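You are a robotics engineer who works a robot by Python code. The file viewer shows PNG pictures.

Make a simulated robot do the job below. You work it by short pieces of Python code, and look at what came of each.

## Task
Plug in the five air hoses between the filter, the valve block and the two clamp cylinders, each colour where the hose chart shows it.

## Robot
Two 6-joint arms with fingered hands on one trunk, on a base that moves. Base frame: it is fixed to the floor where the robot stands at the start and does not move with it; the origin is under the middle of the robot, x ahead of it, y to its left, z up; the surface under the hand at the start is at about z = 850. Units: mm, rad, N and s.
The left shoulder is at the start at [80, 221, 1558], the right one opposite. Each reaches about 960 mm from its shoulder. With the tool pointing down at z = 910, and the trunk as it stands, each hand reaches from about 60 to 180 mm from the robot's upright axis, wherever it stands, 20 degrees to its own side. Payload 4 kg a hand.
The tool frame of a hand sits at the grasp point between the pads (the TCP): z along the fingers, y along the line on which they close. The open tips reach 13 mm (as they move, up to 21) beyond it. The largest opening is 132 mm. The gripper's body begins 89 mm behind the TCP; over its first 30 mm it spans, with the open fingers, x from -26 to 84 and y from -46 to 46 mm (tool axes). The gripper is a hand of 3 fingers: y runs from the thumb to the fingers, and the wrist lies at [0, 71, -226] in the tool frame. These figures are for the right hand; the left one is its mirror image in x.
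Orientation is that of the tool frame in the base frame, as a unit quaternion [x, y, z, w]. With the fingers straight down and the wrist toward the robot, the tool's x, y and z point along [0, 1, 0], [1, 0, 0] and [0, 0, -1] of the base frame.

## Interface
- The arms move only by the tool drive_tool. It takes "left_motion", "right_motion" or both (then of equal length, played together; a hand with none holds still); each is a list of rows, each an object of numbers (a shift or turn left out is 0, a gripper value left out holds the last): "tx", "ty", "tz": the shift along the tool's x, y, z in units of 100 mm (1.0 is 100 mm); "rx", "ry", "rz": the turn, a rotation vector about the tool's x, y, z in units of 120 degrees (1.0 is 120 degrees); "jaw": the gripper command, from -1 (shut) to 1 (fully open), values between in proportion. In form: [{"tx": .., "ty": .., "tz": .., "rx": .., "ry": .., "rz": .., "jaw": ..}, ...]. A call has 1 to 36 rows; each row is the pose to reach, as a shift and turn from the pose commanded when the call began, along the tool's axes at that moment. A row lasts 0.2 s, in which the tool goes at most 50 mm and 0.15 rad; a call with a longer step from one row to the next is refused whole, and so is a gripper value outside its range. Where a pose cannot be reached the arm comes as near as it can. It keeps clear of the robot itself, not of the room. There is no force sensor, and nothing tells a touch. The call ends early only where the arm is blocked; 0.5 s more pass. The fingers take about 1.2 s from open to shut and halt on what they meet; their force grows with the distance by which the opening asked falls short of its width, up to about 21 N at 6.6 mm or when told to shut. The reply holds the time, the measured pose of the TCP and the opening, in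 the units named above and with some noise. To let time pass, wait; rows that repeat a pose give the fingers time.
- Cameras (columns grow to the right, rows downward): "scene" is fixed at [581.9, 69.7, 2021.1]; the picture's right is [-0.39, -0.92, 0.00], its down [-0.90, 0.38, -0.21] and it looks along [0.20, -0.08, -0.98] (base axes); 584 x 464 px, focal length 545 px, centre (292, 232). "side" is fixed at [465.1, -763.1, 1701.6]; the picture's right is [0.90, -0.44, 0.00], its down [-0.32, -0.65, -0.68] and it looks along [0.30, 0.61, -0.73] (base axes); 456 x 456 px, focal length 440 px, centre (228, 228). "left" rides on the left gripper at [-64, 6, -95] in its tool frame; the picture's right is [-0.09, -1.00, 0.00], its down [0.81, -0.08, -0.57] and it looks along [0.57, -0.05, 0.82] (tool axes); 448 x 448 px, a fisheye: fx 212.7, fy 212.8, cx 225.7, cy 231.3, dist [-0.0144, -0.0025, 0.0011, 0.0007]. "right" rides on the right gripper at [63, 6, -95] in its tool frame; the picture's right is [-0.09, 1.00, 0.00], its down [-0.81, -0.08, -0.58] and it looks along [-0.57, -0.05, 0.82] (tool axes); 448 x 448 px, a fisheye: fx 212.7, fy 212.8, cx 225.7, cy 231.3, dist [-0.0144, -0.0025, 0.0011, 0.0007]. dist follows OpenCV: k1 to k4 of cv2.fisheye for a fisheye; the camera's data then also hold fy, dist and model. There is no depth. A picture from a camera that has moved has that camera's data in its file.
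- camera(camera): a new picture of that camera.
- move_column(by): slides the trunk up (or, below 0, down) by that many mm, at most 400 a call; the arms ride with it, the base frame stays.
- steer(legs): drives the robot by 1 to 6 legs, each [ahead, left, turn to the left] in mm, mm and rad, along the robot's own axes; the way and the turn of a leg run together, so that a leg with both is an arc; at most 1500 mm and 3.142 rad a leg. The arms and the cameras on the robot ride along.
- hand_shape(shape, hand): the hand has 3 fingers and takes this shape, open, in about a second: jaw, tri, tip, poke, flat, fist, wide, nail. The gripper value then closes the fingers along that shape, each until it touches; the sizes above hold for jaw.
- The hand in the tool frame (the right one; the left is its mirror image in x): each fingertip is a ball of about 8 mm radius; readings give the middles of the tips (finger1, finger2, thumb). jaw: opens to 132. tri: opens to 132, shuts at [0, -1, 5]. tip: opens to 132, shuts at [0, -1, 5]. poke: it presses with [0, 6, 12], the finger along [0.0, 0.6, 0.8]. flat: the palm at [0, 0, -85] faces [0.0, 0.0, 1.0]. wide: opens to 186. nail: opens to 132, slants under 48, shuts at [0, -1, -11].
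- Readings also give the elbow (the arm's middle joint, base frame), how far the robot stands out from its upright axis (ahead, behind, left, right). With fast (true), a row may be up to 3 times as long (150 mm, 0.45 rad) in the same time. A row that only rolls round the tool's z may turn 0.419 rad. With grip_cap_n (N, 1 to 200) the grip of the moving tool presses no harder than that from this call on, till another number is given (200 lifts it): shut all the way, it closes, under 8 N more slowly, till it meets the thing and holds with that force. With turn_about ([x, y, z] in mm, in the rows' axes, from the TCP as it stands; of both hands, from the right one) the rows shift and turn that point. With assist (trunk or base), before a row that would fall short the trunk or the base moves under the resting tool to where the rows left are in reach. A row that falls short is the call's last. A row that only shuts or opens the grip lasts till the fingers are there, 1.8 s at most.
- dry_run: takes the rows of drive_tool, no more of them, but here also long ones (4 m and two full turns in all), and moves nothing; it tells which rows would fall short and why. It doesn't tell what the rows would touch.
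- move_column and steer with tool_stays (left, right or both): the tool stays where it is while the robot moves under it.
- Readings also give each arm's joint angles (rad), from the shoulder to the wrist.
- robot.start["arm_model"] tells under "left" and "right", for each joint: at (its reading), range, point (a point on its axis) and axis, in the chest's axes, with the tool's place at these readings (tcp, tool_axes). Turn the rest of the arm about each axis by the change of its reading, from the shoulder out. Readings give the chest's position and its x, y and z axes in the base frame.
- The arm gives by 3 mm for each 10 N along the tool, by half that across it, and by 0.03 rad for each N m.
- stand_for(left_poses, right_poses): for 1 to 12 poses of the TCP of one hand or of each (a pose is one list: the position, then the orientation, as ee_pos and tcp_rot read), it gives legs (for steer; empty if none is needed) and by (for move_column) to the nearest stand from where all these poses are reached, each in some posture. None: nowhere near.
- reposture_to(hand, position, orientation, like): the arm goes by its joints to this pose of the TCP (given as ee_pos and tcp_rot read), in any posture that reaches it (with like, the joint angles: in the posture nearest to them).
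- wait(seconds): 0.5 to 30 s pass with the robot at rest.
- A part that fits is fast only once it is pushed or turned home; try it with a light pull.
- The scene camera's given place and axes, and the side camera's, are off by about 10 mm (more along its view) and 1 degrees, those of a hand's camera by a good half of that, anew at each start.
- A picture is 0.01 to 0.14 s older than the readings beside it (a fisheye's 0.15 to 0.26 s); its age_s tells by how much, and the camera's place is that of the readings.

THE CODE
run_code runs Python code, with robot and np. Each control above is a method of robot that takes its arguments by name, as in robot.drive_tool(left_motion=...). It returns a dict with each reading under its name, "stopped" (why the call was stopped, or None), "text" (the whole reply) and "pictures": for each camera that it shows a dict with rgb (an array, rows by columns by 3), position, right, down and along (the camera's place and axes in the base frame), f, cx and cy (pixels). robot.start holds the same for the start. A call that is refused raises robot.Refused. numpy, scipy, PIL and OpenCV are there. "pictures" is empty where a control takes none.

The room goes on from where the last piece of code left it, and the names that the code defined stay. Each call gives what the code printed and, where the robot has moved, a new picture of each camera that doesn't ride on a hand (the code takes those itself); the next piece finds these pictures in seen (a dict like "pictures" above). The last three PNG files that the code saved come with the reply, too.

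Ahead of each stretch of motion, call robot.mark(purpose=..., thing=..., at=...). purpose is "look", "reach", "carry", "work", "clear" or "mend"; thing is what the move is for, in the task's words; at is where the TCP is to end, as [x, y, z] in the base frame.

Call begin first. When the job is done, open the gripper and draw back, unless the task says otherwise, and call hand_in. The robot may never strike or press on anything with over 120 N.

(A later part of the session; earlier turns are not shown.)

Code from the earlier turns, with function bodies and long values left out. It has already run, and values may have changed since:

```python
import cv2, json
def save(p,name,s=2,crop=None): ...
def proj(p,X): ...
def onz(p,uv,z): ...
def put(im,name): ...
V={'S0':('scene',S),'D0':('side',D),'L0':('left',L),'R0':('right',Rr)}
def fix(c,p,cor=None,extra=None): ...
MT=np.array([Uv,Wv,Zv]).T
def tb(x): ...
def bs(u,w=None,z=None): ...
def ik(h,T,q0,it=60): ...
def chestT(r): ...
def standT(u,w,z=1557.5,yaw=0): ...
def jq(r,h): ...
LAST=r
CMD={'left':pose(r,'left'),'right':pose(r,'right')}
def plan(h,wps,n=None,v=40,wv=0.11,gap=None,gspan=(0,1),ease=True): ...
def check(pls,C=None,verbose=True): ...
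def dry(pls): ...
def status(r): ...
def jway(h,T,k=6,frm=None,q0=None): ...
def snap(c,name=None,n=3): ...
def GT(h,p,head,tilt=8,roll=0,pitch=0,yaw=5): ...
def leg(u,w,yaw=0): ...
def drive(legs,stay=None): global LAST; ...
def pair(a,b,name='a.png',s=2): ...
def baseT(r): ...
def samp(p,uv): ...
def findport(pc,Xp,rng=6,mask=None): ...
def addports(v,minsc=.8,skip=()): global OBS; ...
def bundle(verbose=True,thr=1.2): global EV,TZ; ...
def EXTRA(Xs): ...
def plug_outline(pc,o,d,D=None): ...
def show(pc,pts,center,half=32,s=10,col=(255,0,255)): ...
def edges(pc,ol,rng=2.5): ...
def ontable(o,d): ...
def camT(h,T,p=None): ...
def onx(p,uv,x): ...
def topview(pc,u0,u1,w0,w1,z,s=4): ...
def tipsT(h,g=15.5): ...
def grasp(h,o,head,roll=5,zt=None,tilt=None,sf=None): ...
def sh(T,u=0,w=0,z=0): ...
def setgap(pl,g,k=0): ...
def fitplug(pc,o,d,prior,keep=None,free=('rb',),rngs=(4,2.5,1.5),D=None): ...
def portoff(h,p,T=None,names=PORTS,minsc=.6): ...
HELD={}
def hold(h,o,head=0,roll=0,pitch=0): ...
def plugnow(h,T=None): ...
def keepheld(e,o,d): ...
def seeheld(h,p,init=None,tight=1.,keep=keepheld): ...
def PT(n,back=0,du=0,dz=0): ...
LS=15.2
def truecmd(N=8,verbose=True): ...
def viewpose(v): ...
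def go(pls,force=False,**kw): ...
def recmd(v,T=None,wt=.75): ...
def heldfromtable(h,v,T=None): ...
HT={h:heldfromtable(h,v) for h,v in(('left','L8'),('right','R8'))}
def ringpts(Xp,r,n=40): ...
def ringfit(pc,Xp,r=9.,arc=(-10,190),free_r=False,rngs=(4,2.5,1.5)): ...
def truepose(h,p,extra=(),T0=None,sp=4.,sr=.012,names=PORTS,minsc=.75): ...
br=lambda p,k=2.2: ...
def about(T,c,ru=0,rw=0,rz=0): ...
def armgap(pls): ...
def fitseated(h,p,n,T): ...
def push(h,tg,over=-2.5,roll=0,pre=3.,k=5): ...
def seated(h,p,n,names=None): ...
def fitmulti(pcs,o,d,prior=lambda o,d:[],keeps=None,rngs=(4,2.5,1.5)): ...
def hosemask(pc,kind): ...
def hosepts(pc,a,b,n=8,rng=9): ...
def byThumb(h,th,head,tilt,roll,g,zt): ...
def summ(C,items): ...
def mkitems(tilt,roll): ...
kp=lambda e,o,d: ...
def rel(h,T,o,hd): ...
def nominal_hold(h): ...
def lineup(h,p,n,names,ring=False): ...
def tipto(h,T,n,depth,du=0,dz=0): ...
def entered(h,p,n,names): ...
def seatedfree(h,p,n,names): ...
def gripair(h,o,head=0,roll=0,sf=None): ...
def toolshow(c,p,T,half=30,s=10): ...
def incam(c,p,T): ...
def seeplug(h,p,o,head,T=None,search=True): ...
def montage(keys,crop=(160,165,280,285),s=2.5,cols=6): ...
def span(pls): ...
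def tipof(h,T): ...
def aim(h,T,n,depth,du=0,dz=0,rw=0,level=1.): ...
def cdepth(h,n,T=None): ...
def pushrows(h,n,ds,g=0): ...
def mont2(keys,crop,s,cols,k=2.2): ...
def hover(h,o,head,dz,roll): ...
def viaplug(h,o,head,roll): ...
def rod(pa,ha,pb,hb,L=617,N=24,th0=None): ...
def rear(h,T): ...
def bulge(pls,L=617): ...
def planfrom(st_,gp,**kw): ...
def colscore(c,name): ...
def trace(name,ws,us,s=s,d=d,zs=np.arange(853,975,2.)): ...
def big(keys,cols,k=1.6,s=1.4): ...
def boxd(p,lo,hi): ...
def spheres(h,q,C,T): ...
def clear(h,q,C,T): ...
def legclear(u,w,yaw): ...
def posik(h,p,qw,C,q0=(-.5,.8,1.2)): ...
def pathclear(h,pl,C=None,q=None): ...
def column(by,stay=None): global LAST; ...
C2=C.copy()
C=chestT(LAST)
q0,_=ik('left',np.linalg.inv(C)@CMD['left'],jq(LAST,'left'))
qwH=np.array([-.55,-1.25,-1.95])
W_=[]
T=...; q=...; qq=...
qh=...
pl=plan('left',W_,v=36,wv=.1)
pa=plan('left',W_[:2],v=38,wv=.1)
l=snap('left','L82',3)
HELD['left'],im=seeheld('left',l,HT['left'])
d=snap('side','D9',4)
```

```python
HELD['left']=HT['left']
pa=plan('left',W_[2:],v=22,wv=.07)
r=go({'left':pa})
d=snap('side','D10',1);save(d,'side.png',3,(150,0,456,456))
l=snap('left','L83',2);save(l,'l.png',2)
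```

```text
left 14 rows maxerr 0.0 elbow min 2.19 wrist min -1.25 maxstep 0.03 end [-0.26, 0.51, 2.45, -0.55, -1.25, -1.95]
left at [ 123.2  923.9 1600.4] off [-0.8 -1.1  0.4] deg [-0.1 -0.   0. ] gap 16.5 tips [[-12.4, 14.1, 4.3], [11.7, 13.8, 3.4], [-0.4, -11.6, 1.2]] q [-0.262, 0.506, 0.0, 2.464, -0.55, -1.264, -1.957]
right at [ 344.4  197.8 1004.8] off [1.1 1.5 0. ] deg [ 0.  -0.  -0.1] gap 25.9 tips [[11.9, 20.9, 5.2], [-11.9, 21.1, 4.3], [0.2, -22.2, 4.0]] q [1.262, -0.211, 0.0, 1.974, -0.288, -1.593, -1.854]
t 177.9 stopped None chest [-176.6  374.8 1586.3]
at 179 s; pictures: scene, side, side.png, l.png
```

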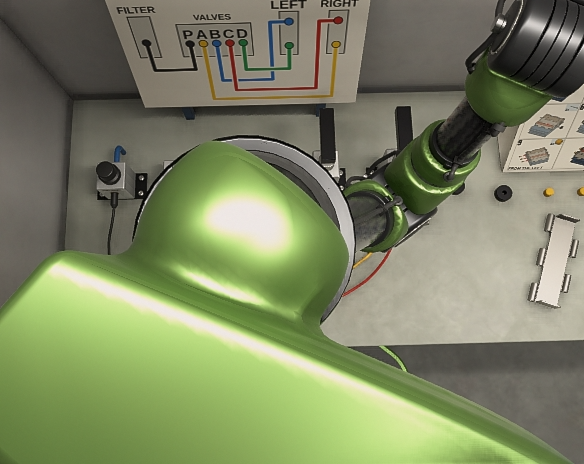

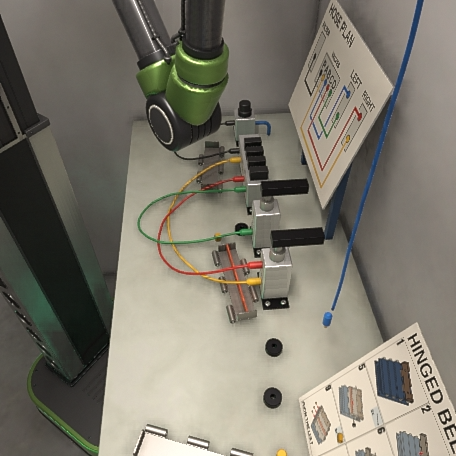

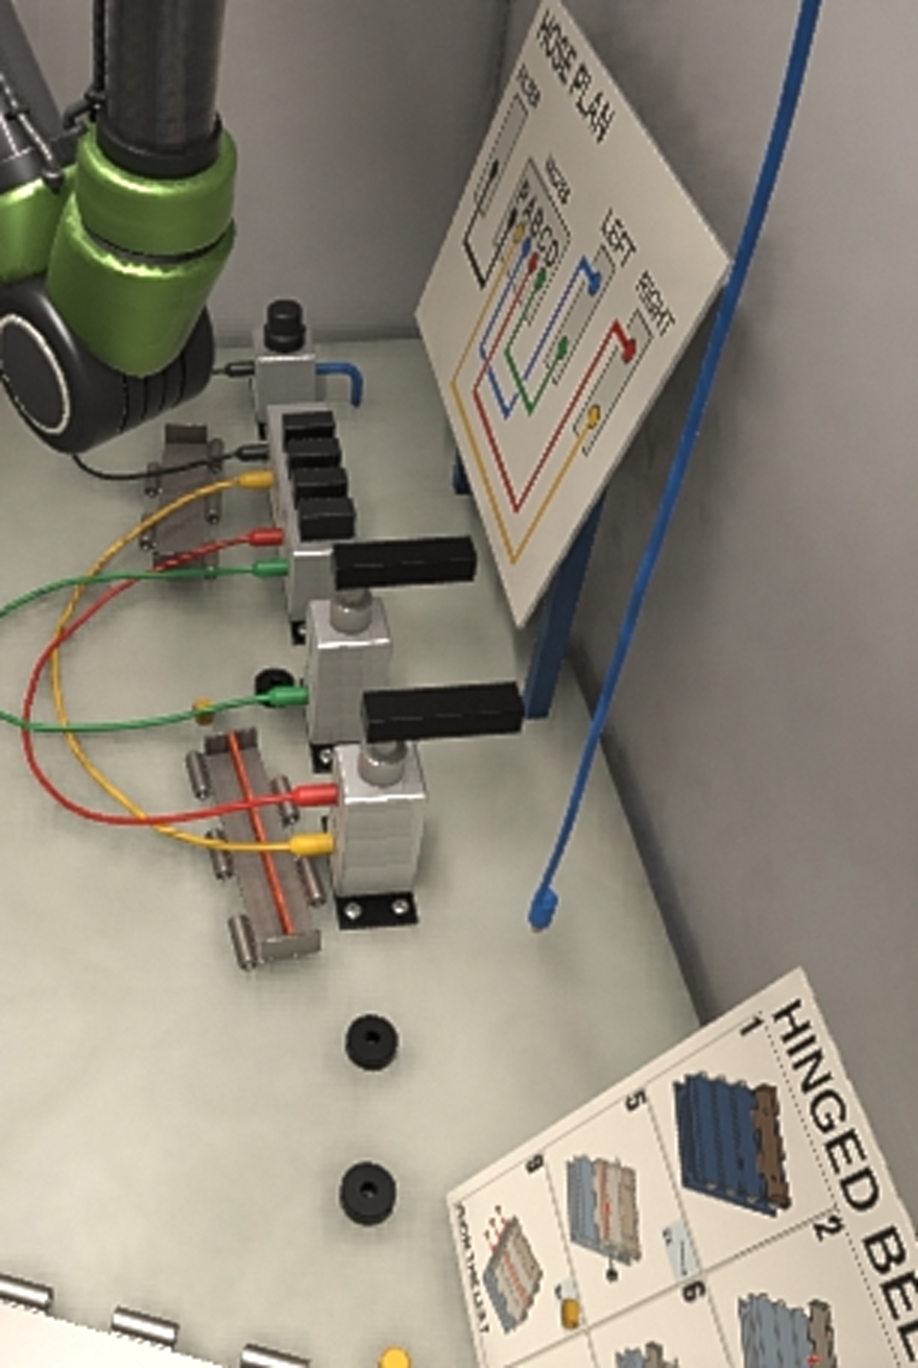

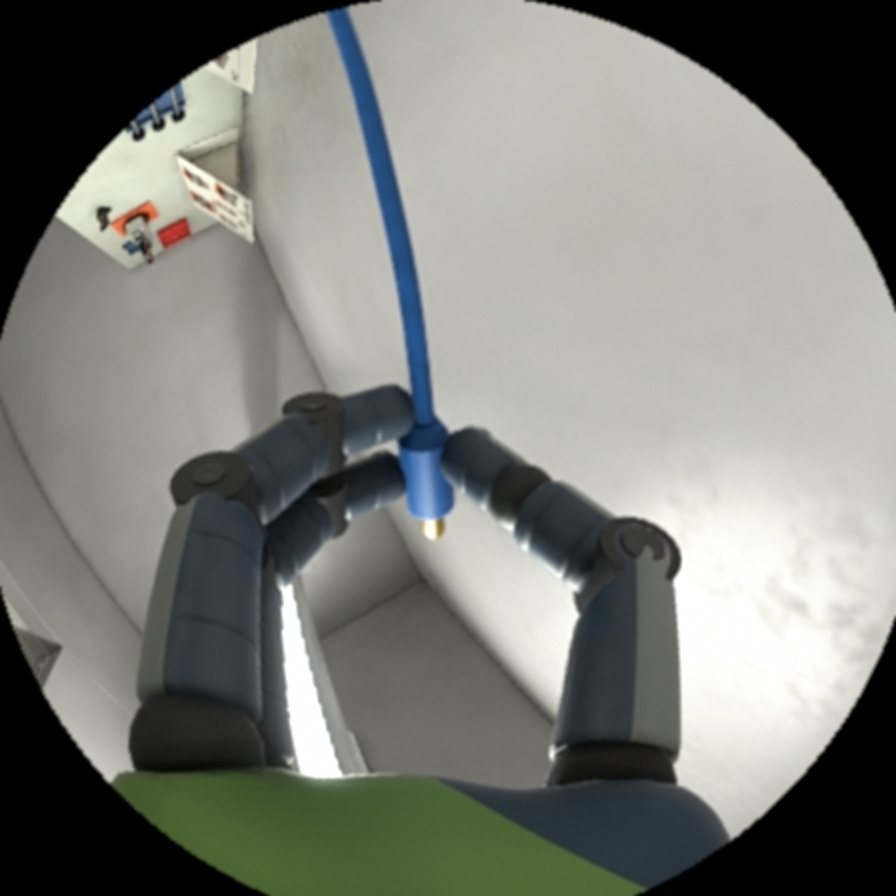

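```python
d=fix('side',snap('side','D11',1))
for z in(880,900,920,940): print(z,tb(onz(d,(327,319),z)).round())
robot.mark(purpose='carry',thing='blue hose',at=CMD['left'][:3,3].round().tolist())
r=drive([leg(-318,292,0)],'left')
print(r['text'][:200])
CMD.update(truecmd())
s=fix('scene',snap('scene','S12',1));d=fix('side',snap('side','D12',1))
save(d,'side.png',3,(150,0,456,456))
```

```text
880 [ 69. 973. 880.]
900 [ 80. 967. 900.]
920 [ 91. 961. 920.]
940 [103. 954. 940.]
left at [ 120.   933.5 1599.3] off [-4.   8.5 -0.7] deg [-0.3  0.3  0.4] gap 16.5 tips [[-12.4, 14.1, 4.3], [11.7, 13.8, 3.4], [-0.4, -11.6, 1.2]] q [-0.916, 1.005, 0.0, 1.265, -0.805, -0.695, -1.457]
right at [ 197.5  501.7 1003.7] off [-0.5  1.5 -1.1] deg [-0.1  0.  -0. ] gap 25.9 tips [[11.9, 20.9, 5.2], [-11.9, 21.1, 4.3], [0.2, -22.2, 4.0]] q [1.262, -0.215, 0.0, 1.979, -0.288, -1.593, -1.854]
t 187.7 stopped None chest [-314.4  301.  1586.1]
base [-314.3  295.2    0. ] yaw 0.4
time: 187.7
left_ee_pos: [823.8, -455.2, 1599.3]
left_tcp_rot: [-0.45, 0.621, -0.572, -0.291]
left_finger_gap: 16.5
left_shape: jaw
left_fingertips: [[-12.4, 14.1, 4.3], [11.7, 13.8, 3.4], [-0.4, -11.
left cmd diff [-5.29, 7.3, -0.23] [0.26, 0.16, 0.3] rms 0.26 tips [[-12.0, 13.0, 3.9], [12.0, 13.9, 4.0], [-0.0, -11.1, 1.0]]
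right cmd diff [-1.14, 0.62, 0.01] [-0.0, 0.0, -0.01] rms 0.26 tips [[12.0, 20.9, 5.0], [-12.2, 21.0, 5.1], [-0.0, -22.0, 3.9]]
at 188 s; pictures: scene, side, side.png
```

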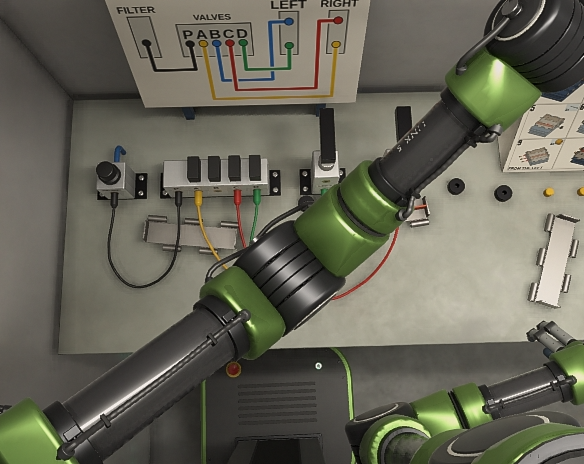

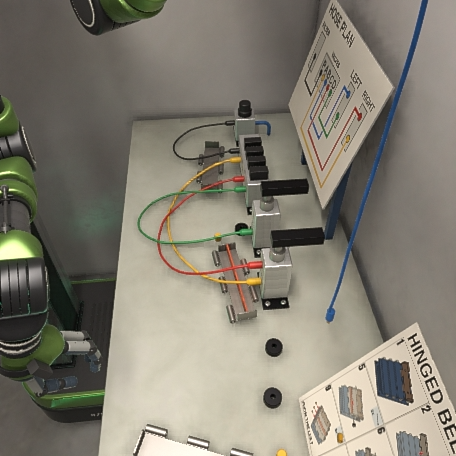

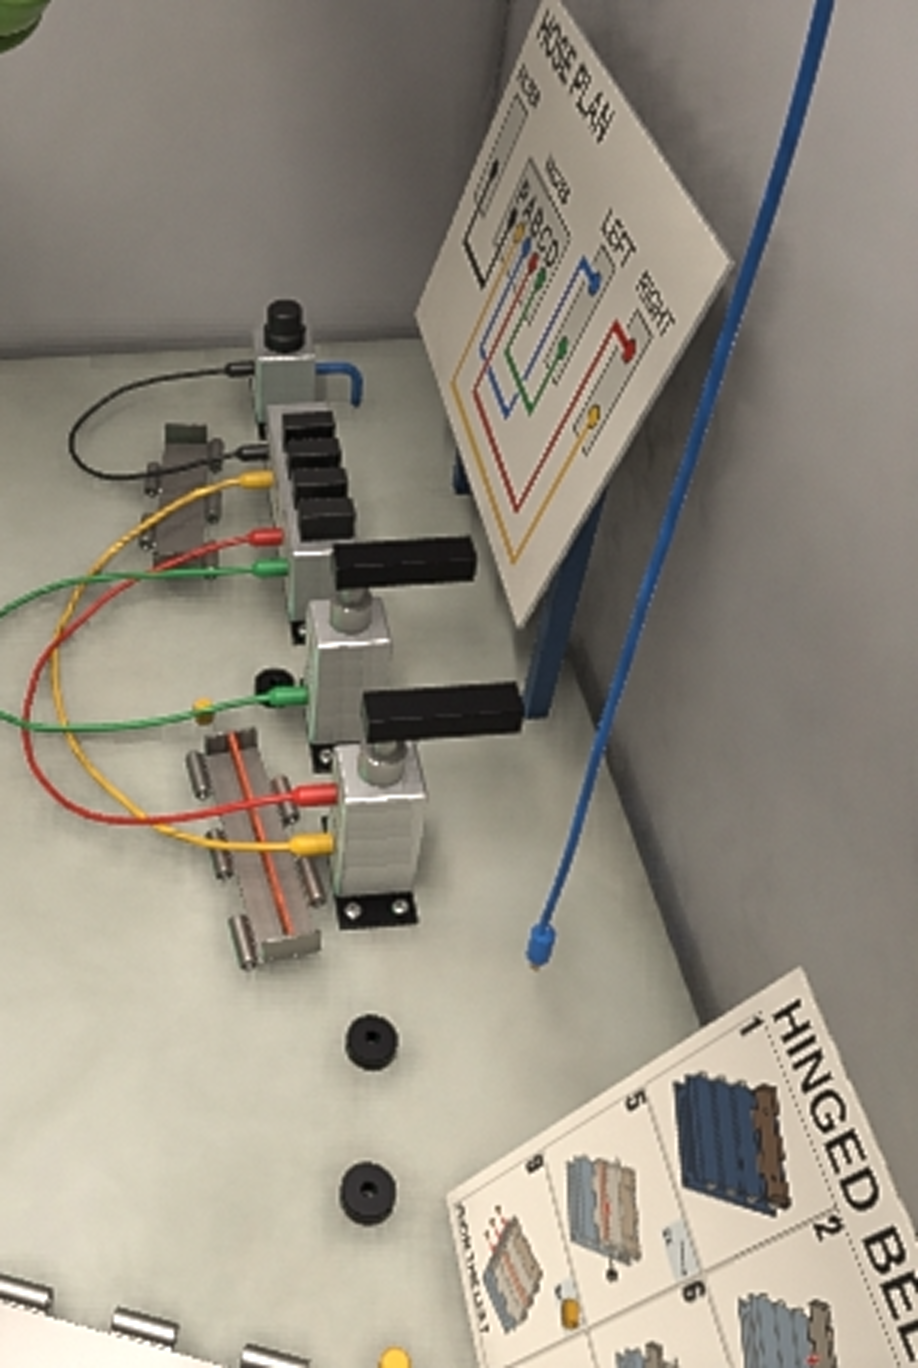

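```python
C=chestT(LAST);Ci=np.linalg.inv(C);q0,_=ik('left',Ci@CMD['left'],jq(LAST,'left'))
TB=hold('left',PT('B',LS+11),0,0);TBg=hold('left',(-416,795,932),2,2);TBf=hold('left',(-398,725,1010),14,10,-14)
qB,e=ik('left',Ci@TBf,[-.4,.1,1.5,-.6,-1.6,-1.2]);print(qB.round(2).tolist(),e)
W_=[];qq=q0[:3]
for p,f in[((140,800,1600),.05),((160,670,1585),.12),((135,635,1525),.2),((20,622,1435),.36),((-120,615,1340),.55),((-290,635,1170),.82)]:
    q,T,e=posik('left',p,q0[3:]+(qB[3:]-q0[3:])*f,C,qq);qq=q[:3];W_.append(T)
    print(p,q.round(2).tolist(),round(e,1),plugnow('left',T)[1:],'tool z',tb(T[:3,2]).round(2))
pl=plan('left',W_+[TBf,TBg,hold('left',(-416,806,908),0,0),TB],v=40,wv=.12);print(len(pl));check({'left':pl});dry({'left':pl[:36]});print(armgap({'left':pl}))
for T,g in pl: print(plugnow('left',T))
```

```text
[-0.63, -0.16, 1.9, -0.64, -1.87, -0.92] 0.004799971629004445
(140, 800, 1600) [-1.06, 0.84, 1.55, -0.79, -0.74, -1.42] 0.0 (-135.3, -73.0) tool z [ 0.9  0.4 -0.1]
(160, 670, 1585) [-1.23, 0.72, 1.73, -0.78, -0.83, -1.39] 0.0 (-143.8, -78.0) tool z [ 1.   0.2 -0. ]
(135, 635, 1525) [-1.28, 0.58, 1.86, -0.77, -0.92, -1.34] 0.0 (-112.8, -80.7) tool z [ 1.   0.2 -0.1]
(20, 622, 1435) [-1.26, 0.25, 2.19, -0.74, -1.11, -1.26] 0.0 (-48.5, -76.9) tool z [ 0.9  0.3 -0.2]
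(-120, 615, 1340) [-1.2, -0.1, 2.46, -0.71, -1.34, -1.16] 0.0 (-27.0, -61.8) tool z [ 0.9  0.3 -0.3]
(-290, 635, 1170) [-0.98, -0.37, 2.43, -0.67, -1.65, -1.01] 0.0 (-10.3, -34.0) tool z [ 0.5  0.5 -0.7]
35
left 35 rows maxerr 0.0 elbow min 1.20 wrist min -1.88 maxstep 0.20 end [-0.45, 0.2, 1.2, -0.68, -1.59, -1.22]
every row is in reach
left fingertips at the last pose, as now bent (base frame): [[877.0, 90.0, 902.0], [897.0, 77.0, 903.0], [899.0, 105.0, 905.0]]
[221, 198, 178, 160, 144, 130, 117, 108, 105, 106, 112, 120, 129, 141, 152, 163, 163, 159, 158, 157, 160, 168, 175, 175, 174, 176, 180, 188, 204, 228, 248, 260, 268, 267, 268]
(array([ 134.4,  911.9, 1619.4]), -118.7, -68.7)
(array([ 139.8,  872.8, 1620. ]), -124.9, -70.3)
(array([ 145.1,  833.7, 1620.4]), -130.6, -71.8)
(array([ 150.6,  794.8, 1620.7]), -135.4, -73.0)
(array([ 157.5,  756.3, 1619.7]), -139.4, -74.1)
(array([ 164.9,  718. , 1616.6]), -142.9, -75.3)
(array([ 169.7,  680. , 1610.7]), -144.7, -77.0)
(array([ 163. ,  650.8, 1590.1]), -136.8, -79.3)
(array([ 150.4,  635.9, 1557. ]), -119.5, -80.5)
(array([ 126.9,  628.8, 1527.5]), -98.4, -81.0)
(array([  96.9,  626.2, 1503. ]), -78.4, -80.5)
(array([  64.8,  625.6, 1480.8]), -61.8, -79.3)
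(array([  32.7,  625. , 1458.6]), -49.4, -77.2)
(array([   0.9,  623.8, 1436.1]), -41.1, -74.3)
(array([ -31.7,  623. , 1414.5]), -35.5, -71.0)
(array([ -64.3,  622.9, 1392.8]), -31.5, -67.4)
(array([ -96. ,  623.8, 1369.6]), -28.3, -63.6)
(array([-126.2,  626.1, 1344.1]), -25.5, -59.5)
(array([-155.6,  628.9, 1317.2]), -23.1, -55.2)
(array([-184.4,  632.3, 1289.4]), -20.8, -50.7)
(array([-212.5,  636.6, 1260.5]), -18.4, -46.1)
(array([-239.8,  642.1, 1230.6]), -15.7, -41.5)
(array([-265.6,  649.1, 1200.3]), -12.6, -37.0)
(array([-289. ,  657.9, 1170.2]), -9.1, -32.7)
(array([-310. ,  666. , 1143.9]), -4.7, -29.1)
(array([-329.6,  673.6, 1119.9]), 0.1, -26.0)
(array([-348.4,  681.7, 1096.2]), 5.0, -23.1)
(array([-367. ,  691.5, 1070.9]), 9.5, -20.2)
(array([-385.3,  705.7, 1041. ]), 13.3, -17.1)
(array([-398.4,  726. , 1008.6]), 13.9, -13.9)
(array([-405.7,  750.3,  982.5]), 10.0, -9.4)
(array([-411.1,  772.1,  961.3]), 5.6, -4.6)
(array([-416. ,  794.8,  932.3]), 2.0, -0.0)
(array([-416. ,  807.8,  906.4]), 0.0, -0.0)
(array([-415.9,  818.2,  901. ]), 0.0, -0.0)
at 191 s; pictures: scene, side
```

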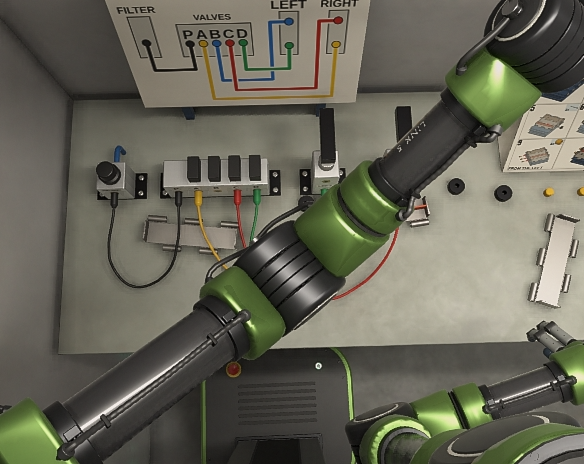

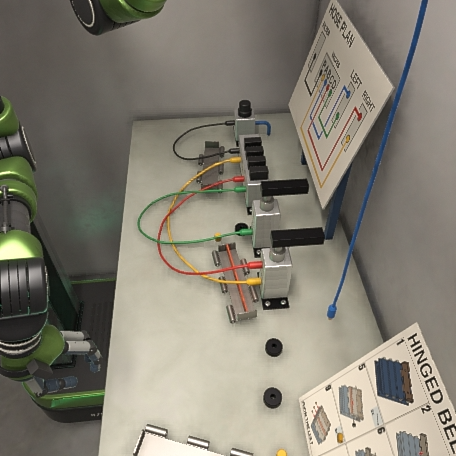

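```python
pa=plan('left',W_[:5],v=35,wv=.12)
robot.mark(purpose='carry',thing='blue hose',at=TB[:3,3].round().tolist())
r=go({'left':pa})
s=fix('scene',snap('scene','S13',1));d=fix('side',snap('side','D13',1))
put(topview(s,-500,350,480,900,858,1.8),'top.png');save(d,'side.png',3,(60,100,380,456))
```

```text
left 21 rows maxerr 0.0 elbow min 1.29 wrist min -1.34 maxstep 0.09 end [-1.2, -0.1, 2.46, -0.71, -1.34, -1.16]
left at [-120.1  613.7 1338.4] off [-0.1 -1.3 -1.6] deg [-0.1 -0.1  0.1] gap 16.1 tips [[-12.4, 14.1, 4.3], [11.7, 13.8, 3.4], [-0.4, -11.6, 1.2]] q [-1.22, -0.105, 0.0, 2.461, -0.733, -1.34, -1.145]
right at [ 197.2  500.2 1004.5] off [ 0.4 -0.6 -0.3] deg [-0.1 -0.1 -0.1] gap 25.9 tips [[11.9, 20.9, 5.2], [-11.9, 21.1, 4.3], [0.2, -22.2, 4.0]] q [1.26, -0.211, 0.0, 1.974, -0.288, -1.595, -1.852]
t 196.6 stopped None chest [-315.8  298.3 1587.4]
at 197 s; pictures: scene, side, top.png, side.png
```

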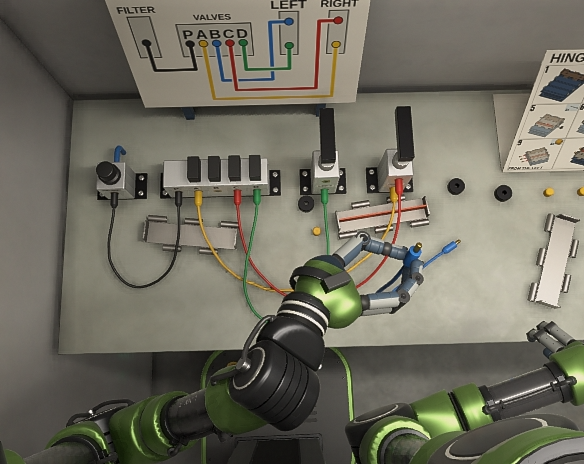

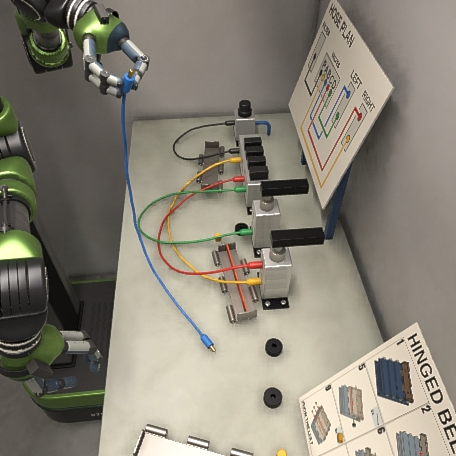

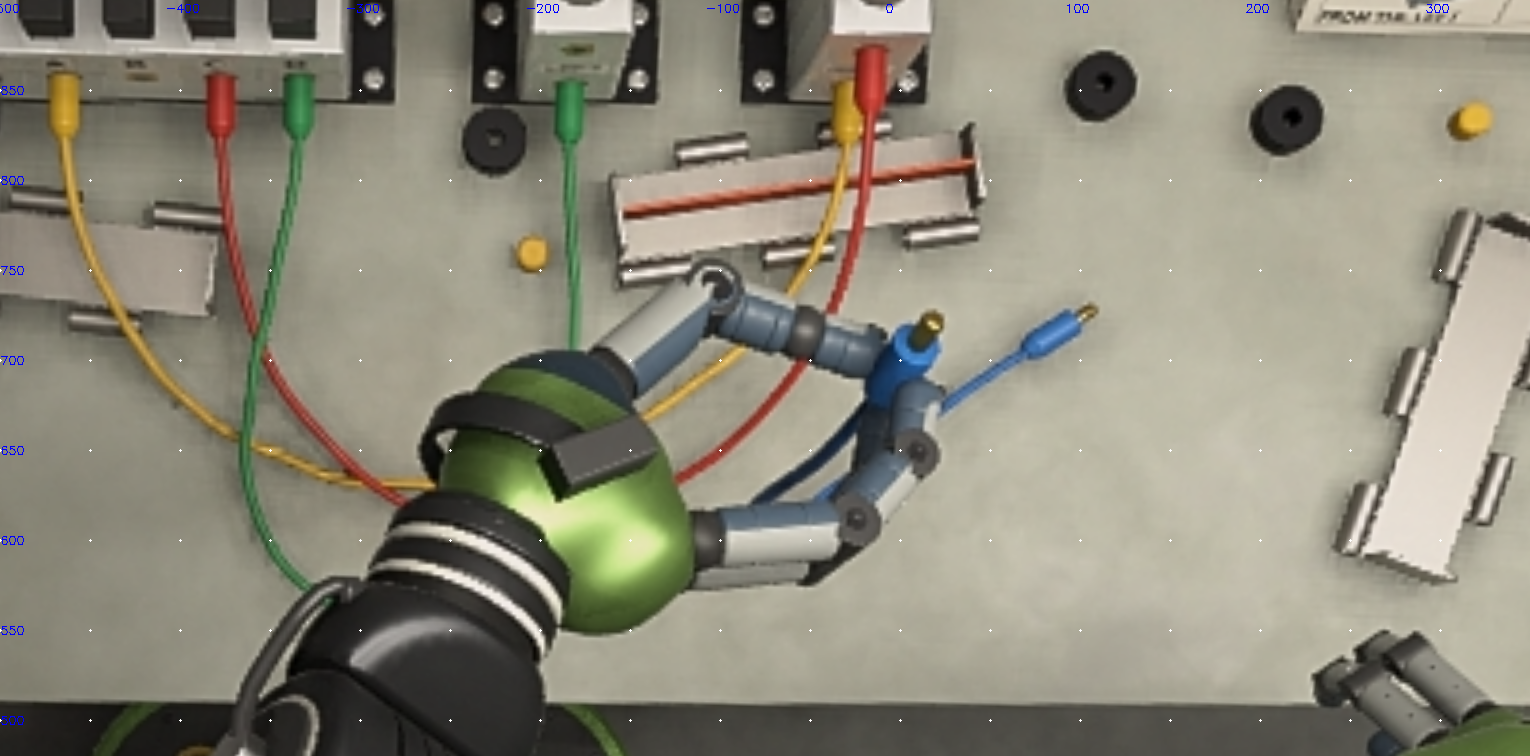

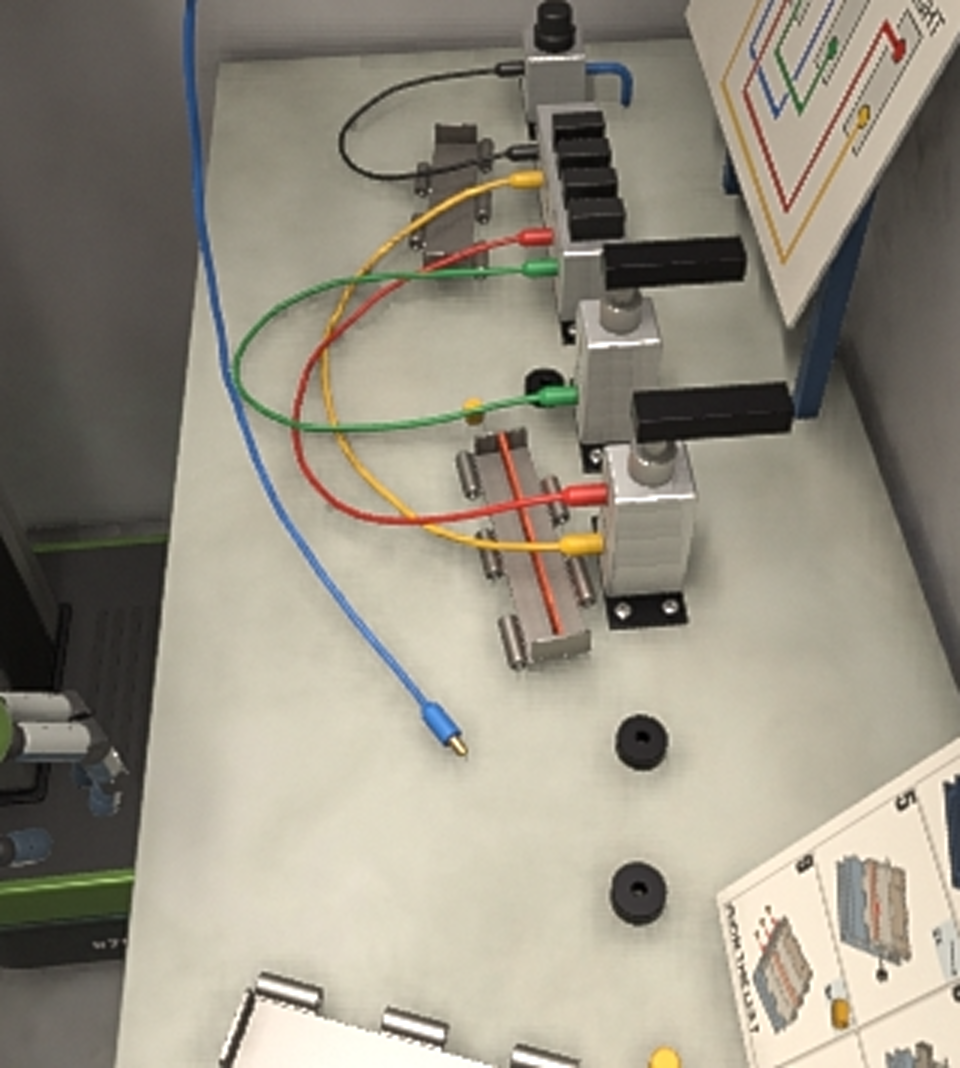

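```python
pa=plan('left',W_[5:]+[TBf,TBg,hold('left',(-416,805,909),0,0),TB],v=36,wv=.11)
print(len(pa),[plugnow('left',T)[0].round().tolist() for T,g in pa[-6:]])
r=go({'left':pa})
l=snap('left','L84',4)
TL,a=lineup('left',l,'B',['B'])
put(np.hstack([cv2.resize(br(l,1.3)['rgb'],(792,792),interpolation=cv2.INTER_CUBIC),a]),'l.png')
s=fix('scene',snap('scene','S14',4))
put(topview(s,-100,200,600,800,859,5),'top.png')
```

```text
20 [[-402.0, 737.0, 996.0], [-408.0, 758.0, 975.0], [-413.0, 778.0, 955.0], [-416.0, 797.0, 928.0], [-416.0, 809.0, 906.0], [-416.0, 818.0, 901.0]]
left 20 rows maxerr 0.0 elbow min 1.18 wrist min -1.87 maxstep 0.18 end [-0.45, 0.21, 1.18, -0.68, -1.58, -1.21]
left at [-416.9  795.2  904.7] off [ 1.1 -0.2 -1.8] deg [-0.2  0.2 -0. ] gap 16.0 tips [[-12.4, 14.1, 4.3], [11.7, 13.8, 3.4], [-0.1, -9.8, -0.1]] q [-0.456, 0.194, 0.0, 1.208, -0.682, -1.595, -1.213]
right at [ 197.2  500.4 1004.5] off [ 0.4 -0.4 -0.3] deg [-0.1 -0.1 -0.1] gap 25.9 tips [[11.9, 20.9, 5.2], [-11.9, 21.1, 4.3], [0.2, -22.2, 4.0]] q [1.262, -0.211, 0.0, 1.974, -0.288, -1.593, -1.854]
t 201.2 stopped None chest [-314.9  300.2 1586.8]
left held [22.1 -1.5  6.9] [0.985, -0.171, 0.037] vs [22.6 -1.4  6.5] [0.987, -0.154, 0.043] (27, 0.08, 7.72)
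left true-cmd [ 0.5 -0.3 -0.3] [-0.01, -0.0, -0.01] sd [0.6 0.3 0.5] ['B'] cost 0.3
  tip - port [  0.  -11.7  -0.6] head 1.0 pitch -0.3
at 201 s; pictures: scene, side, l.png, top.png
```

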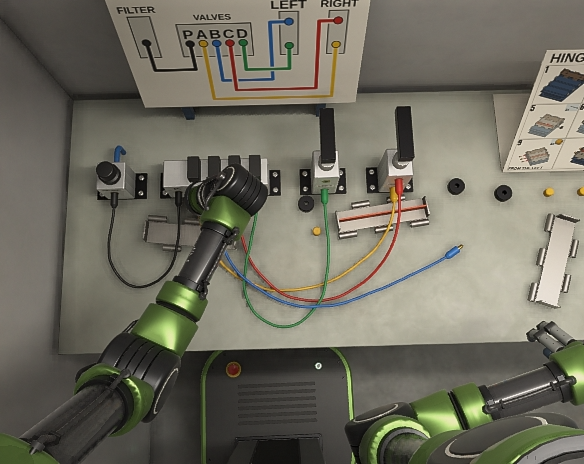

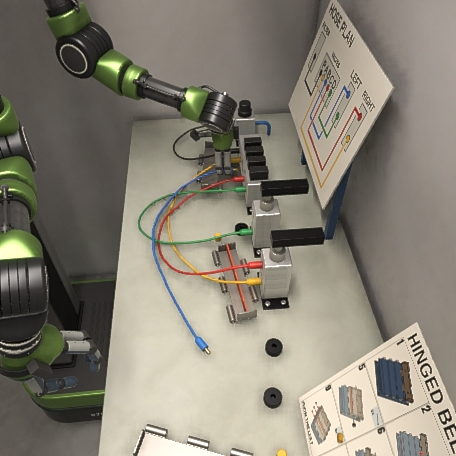

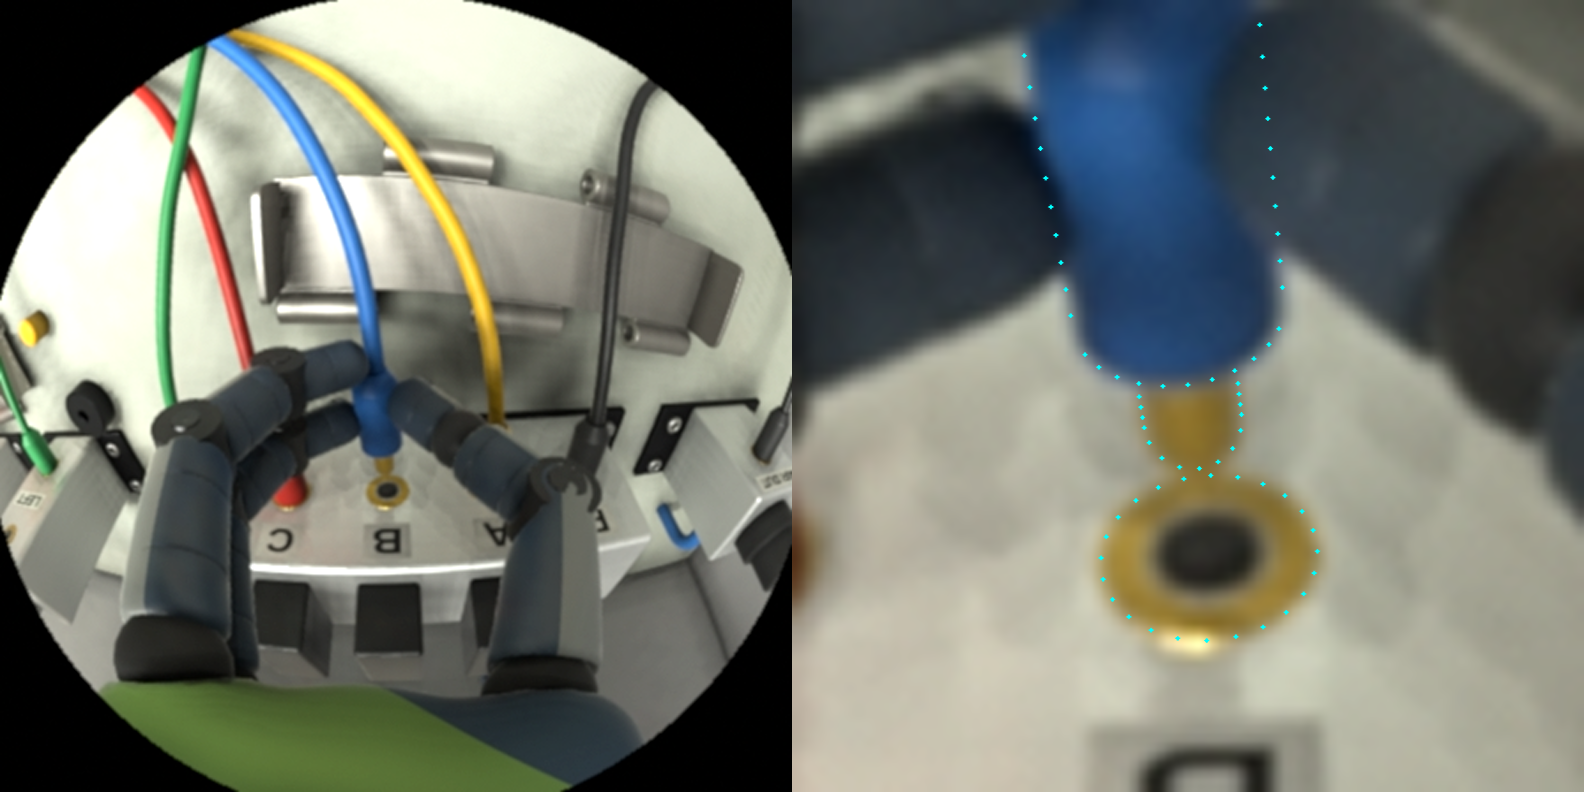

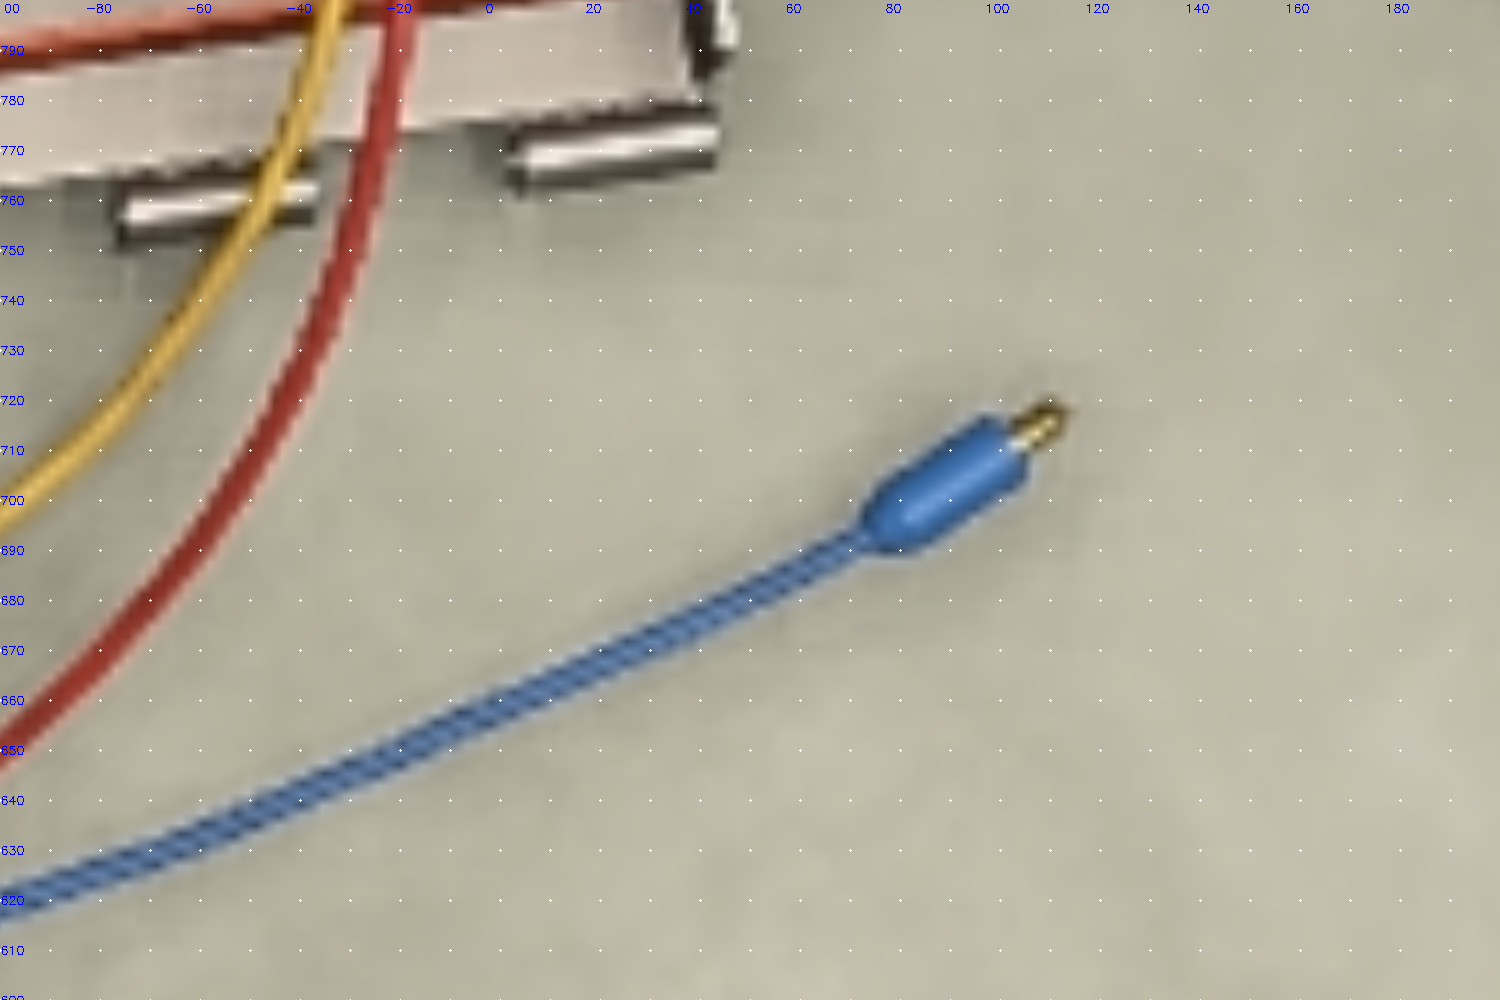

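```python
truecmd()
def faceview(pc,u0=-480,u1=-350,z0=885,z1=945,s=8,w=844.9):
    A,B=np.meshgrid(np.arange(u0,u1,1/s),np.arange(z1,z0,-1/s));Pw=np.stack([A,np.full_like(A,w),B],-1)@MT.T
    return samp(pc,proj(pc,Pw.reshape(-1,3)).reshape(A.shape+(2,)))
def refT(k,names):
    sv=CMD['left'];CMD['left']=V[k][1]['cmd']
    try: return truepose('left',V[k][1],T0=V[k][1]['cmd'],sp=.8,sr=.0025,names=names)
    finally: CMD['left']=sv
T45=refT('L45',['A','B','C','Dp']);T55=refT('L55',['B','C','Dp','LL','LU'])
f45=faceview(camT('left',T45,V['L45'][1]));f55=faceview(camT('left',T55,V['L55'][1]));f84=faceview(camT('left',TL,V['L84'][1]))
put(np.clip(np.vstack([f45,f55,f84])*1.3,0,255).astype(np.uint8),'face.png')
def shift(ref,cur,u,z,hu=9,hz=8,s=8):
    x=int((u+480)*s);y=int((945-z)*s);g=lambda a:a.mean(2).astype(np.float32)
    t=g(ref)[y-hz*s:y+hz*s,x-hu*s:x+hu*s];m=20
    R=cv2.matchTemplate(g(cur)[y-hz*s-m:y+hz*s+m,x-hu*s-m:x+hu*s+m],t,cv2.TM_CCOEFF_NORMED);j,i=np.unravel_index(R.argmax(),R.shape)
    return (i-m)/s,-(j-m)/s,round(float(R.max()),2)
for k in(0,1,2):
    Tk=sh(TL,w=.76*k*1.2,z=-.64*k*1.2);f=faceview(camT('left',Tk,V['L84'][1]))
    print(k,'B label',shift(f45,f,-416,922),'C label',shift(f55,f,-374,922),'edge',shift(f45,f,-430,935,8,5))
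```

```text
left cmd diff [0.1, 0.06, -0.15] [-0.05, 0.01, -0.01] rms 0.24 tips [[-11.9, 12.9, 3.9], [12.2, 13.9, 3.9], [0.1, -9.9, 1.0]]
right cmd diff [0.0, 0.0, -0.0] [-0.0, 0.0, 0.0] rms 0.26 tips [[12.0, 20.9, 5.0], [-12.2, 21.0, 5.1], [-0.0, -22.0, 3.9]]
left true-cmd [-0.6  2.1  0.2] [0.01, 0.13, 0.05] sd [0.4 0.3 0.3] ['A', 'Dp'] cost 5.2
left true-cmd [ 0.9 -1.2 -0.8] [-0.03, 0.01, -0.09] sd [0.4 0.2 0.4] ['C', 'LL'] cost 2.6
0 B label (np.float64(-0.25), np.float64(0.375), 0.89) C label (np.float64(0.625), np.float64(0.5), 0.87) edge (np.float64(-2.5), np.float64(0.75), 0.99)
1 B label (np.float64(-0.25), np.float64(0.125), 0.89) C label (np.float64(0.25), np.float64(0.375), 0.87) edge (np.float64(-2.5), np.float64(0.375), 0.99)
2 B label (np.float64(-0.375), np.float64(0.0), 0.89) C label (np.float64(-0.125), np.float64(0.125), 0.87) edge (np.float64(-2.5), np.float64(0.125), 0.99)
at 201 s; pictures: scene, side, face.png
```

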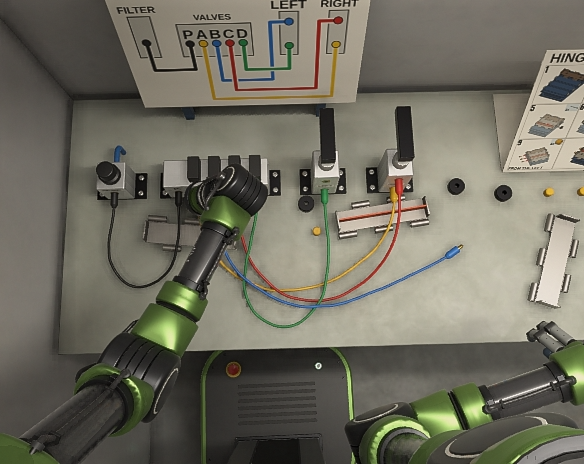

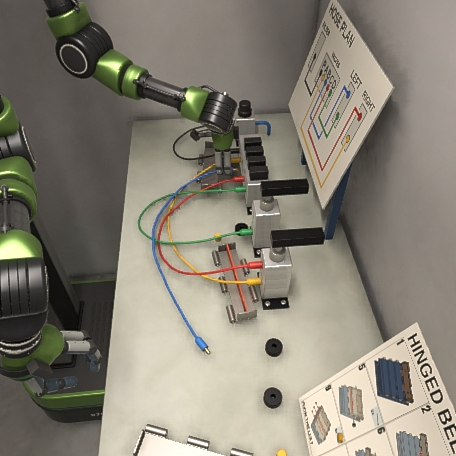

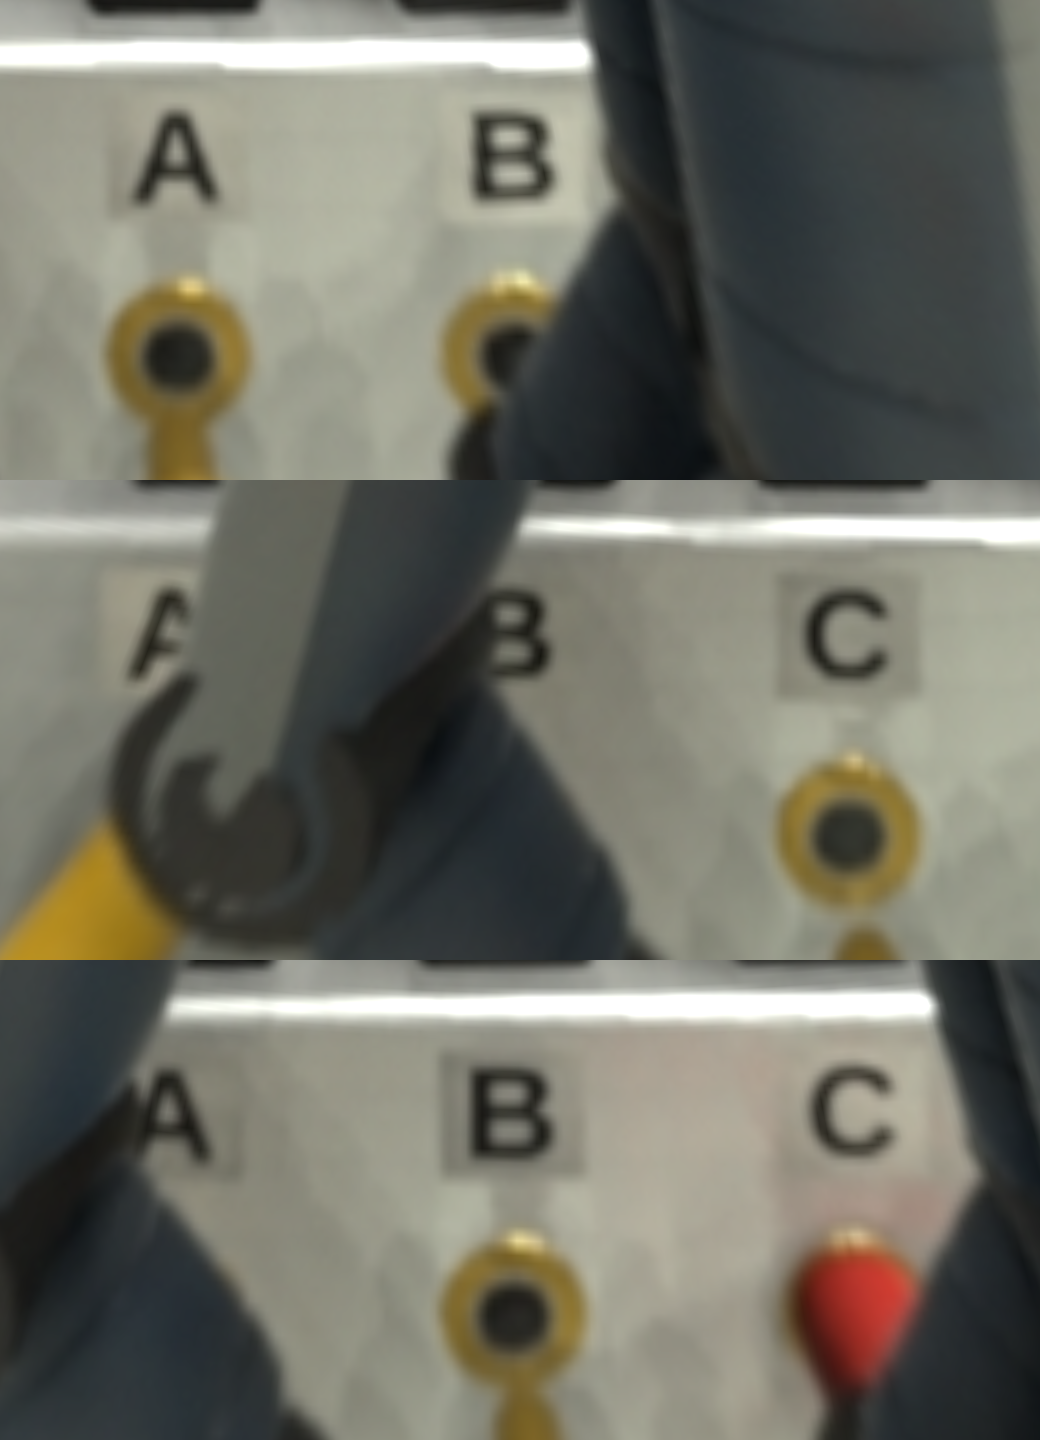

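```python
TLc=sh(TL,w=1.1,z=-.8)
CL=aim('left',TLc,'B',4,level=.8)
robot.mark(purpose='work',thing='blue hose plug into port B',at=sh(CL,w=10)[:3,3].round().tolist())
r=go({'left':[(sh(CL,w=-10),0),(sh(CL,w=-6.5),0),(sh(CL,w=-4),0),(sh(CL,w=-2),0),(CL,0)]})
l=snap('left','L85',4)
TL2,a=entered('left',l,'B',['B'])
put(a,'line.png')
```

```text
left 5 rows maxerr 0.0 elbow min 1.14 wrist min -1.58 maxstep 0.01 end [-0.43, 0.24, 1.14, -0.68, -1.56, -1.23]
left at [-418.   810.9  908.5] off [0.6 0.8 0.4] deg [0.2 0.2 0.1] gap 15.9 tips [[-12.4, 14.1, 4.3], [11.7, 13.8, 3.4], [-0.1, -9.8, -0.1]] q [-0.44, 0.23, 0.0, 1.166, -0.686, -1.576, -1.229]
right at [ 197.3  500.6 1004.5] off [ 0.5 -0.3 -0.3] deg [-0.1 -0.1 -0.1] gap 25.9 tips [[11.9, 20.9, 5.2], [-11.9, 21.1, 4.3], [0.2, -22.2, 4.0]] q [1.262, -0.211, 0.0, 1.974, -0.288, -1.593, -1.854]
t 202.7 stopped None chest [-314.8  300.2 1586.8]
left true-cmd [ 0.3 -0.4 -0.2] [0.17, 0.19, 0.14] sd [1.  0.5 1.1] ['B'] cost 0.0
  commanded depth 3.2; tip - port (as held before) [-0.3  2.8  1. ] finger gaps [41.1 17.4 25.2]
at 203 s; pictures: scene, side, line.png
```

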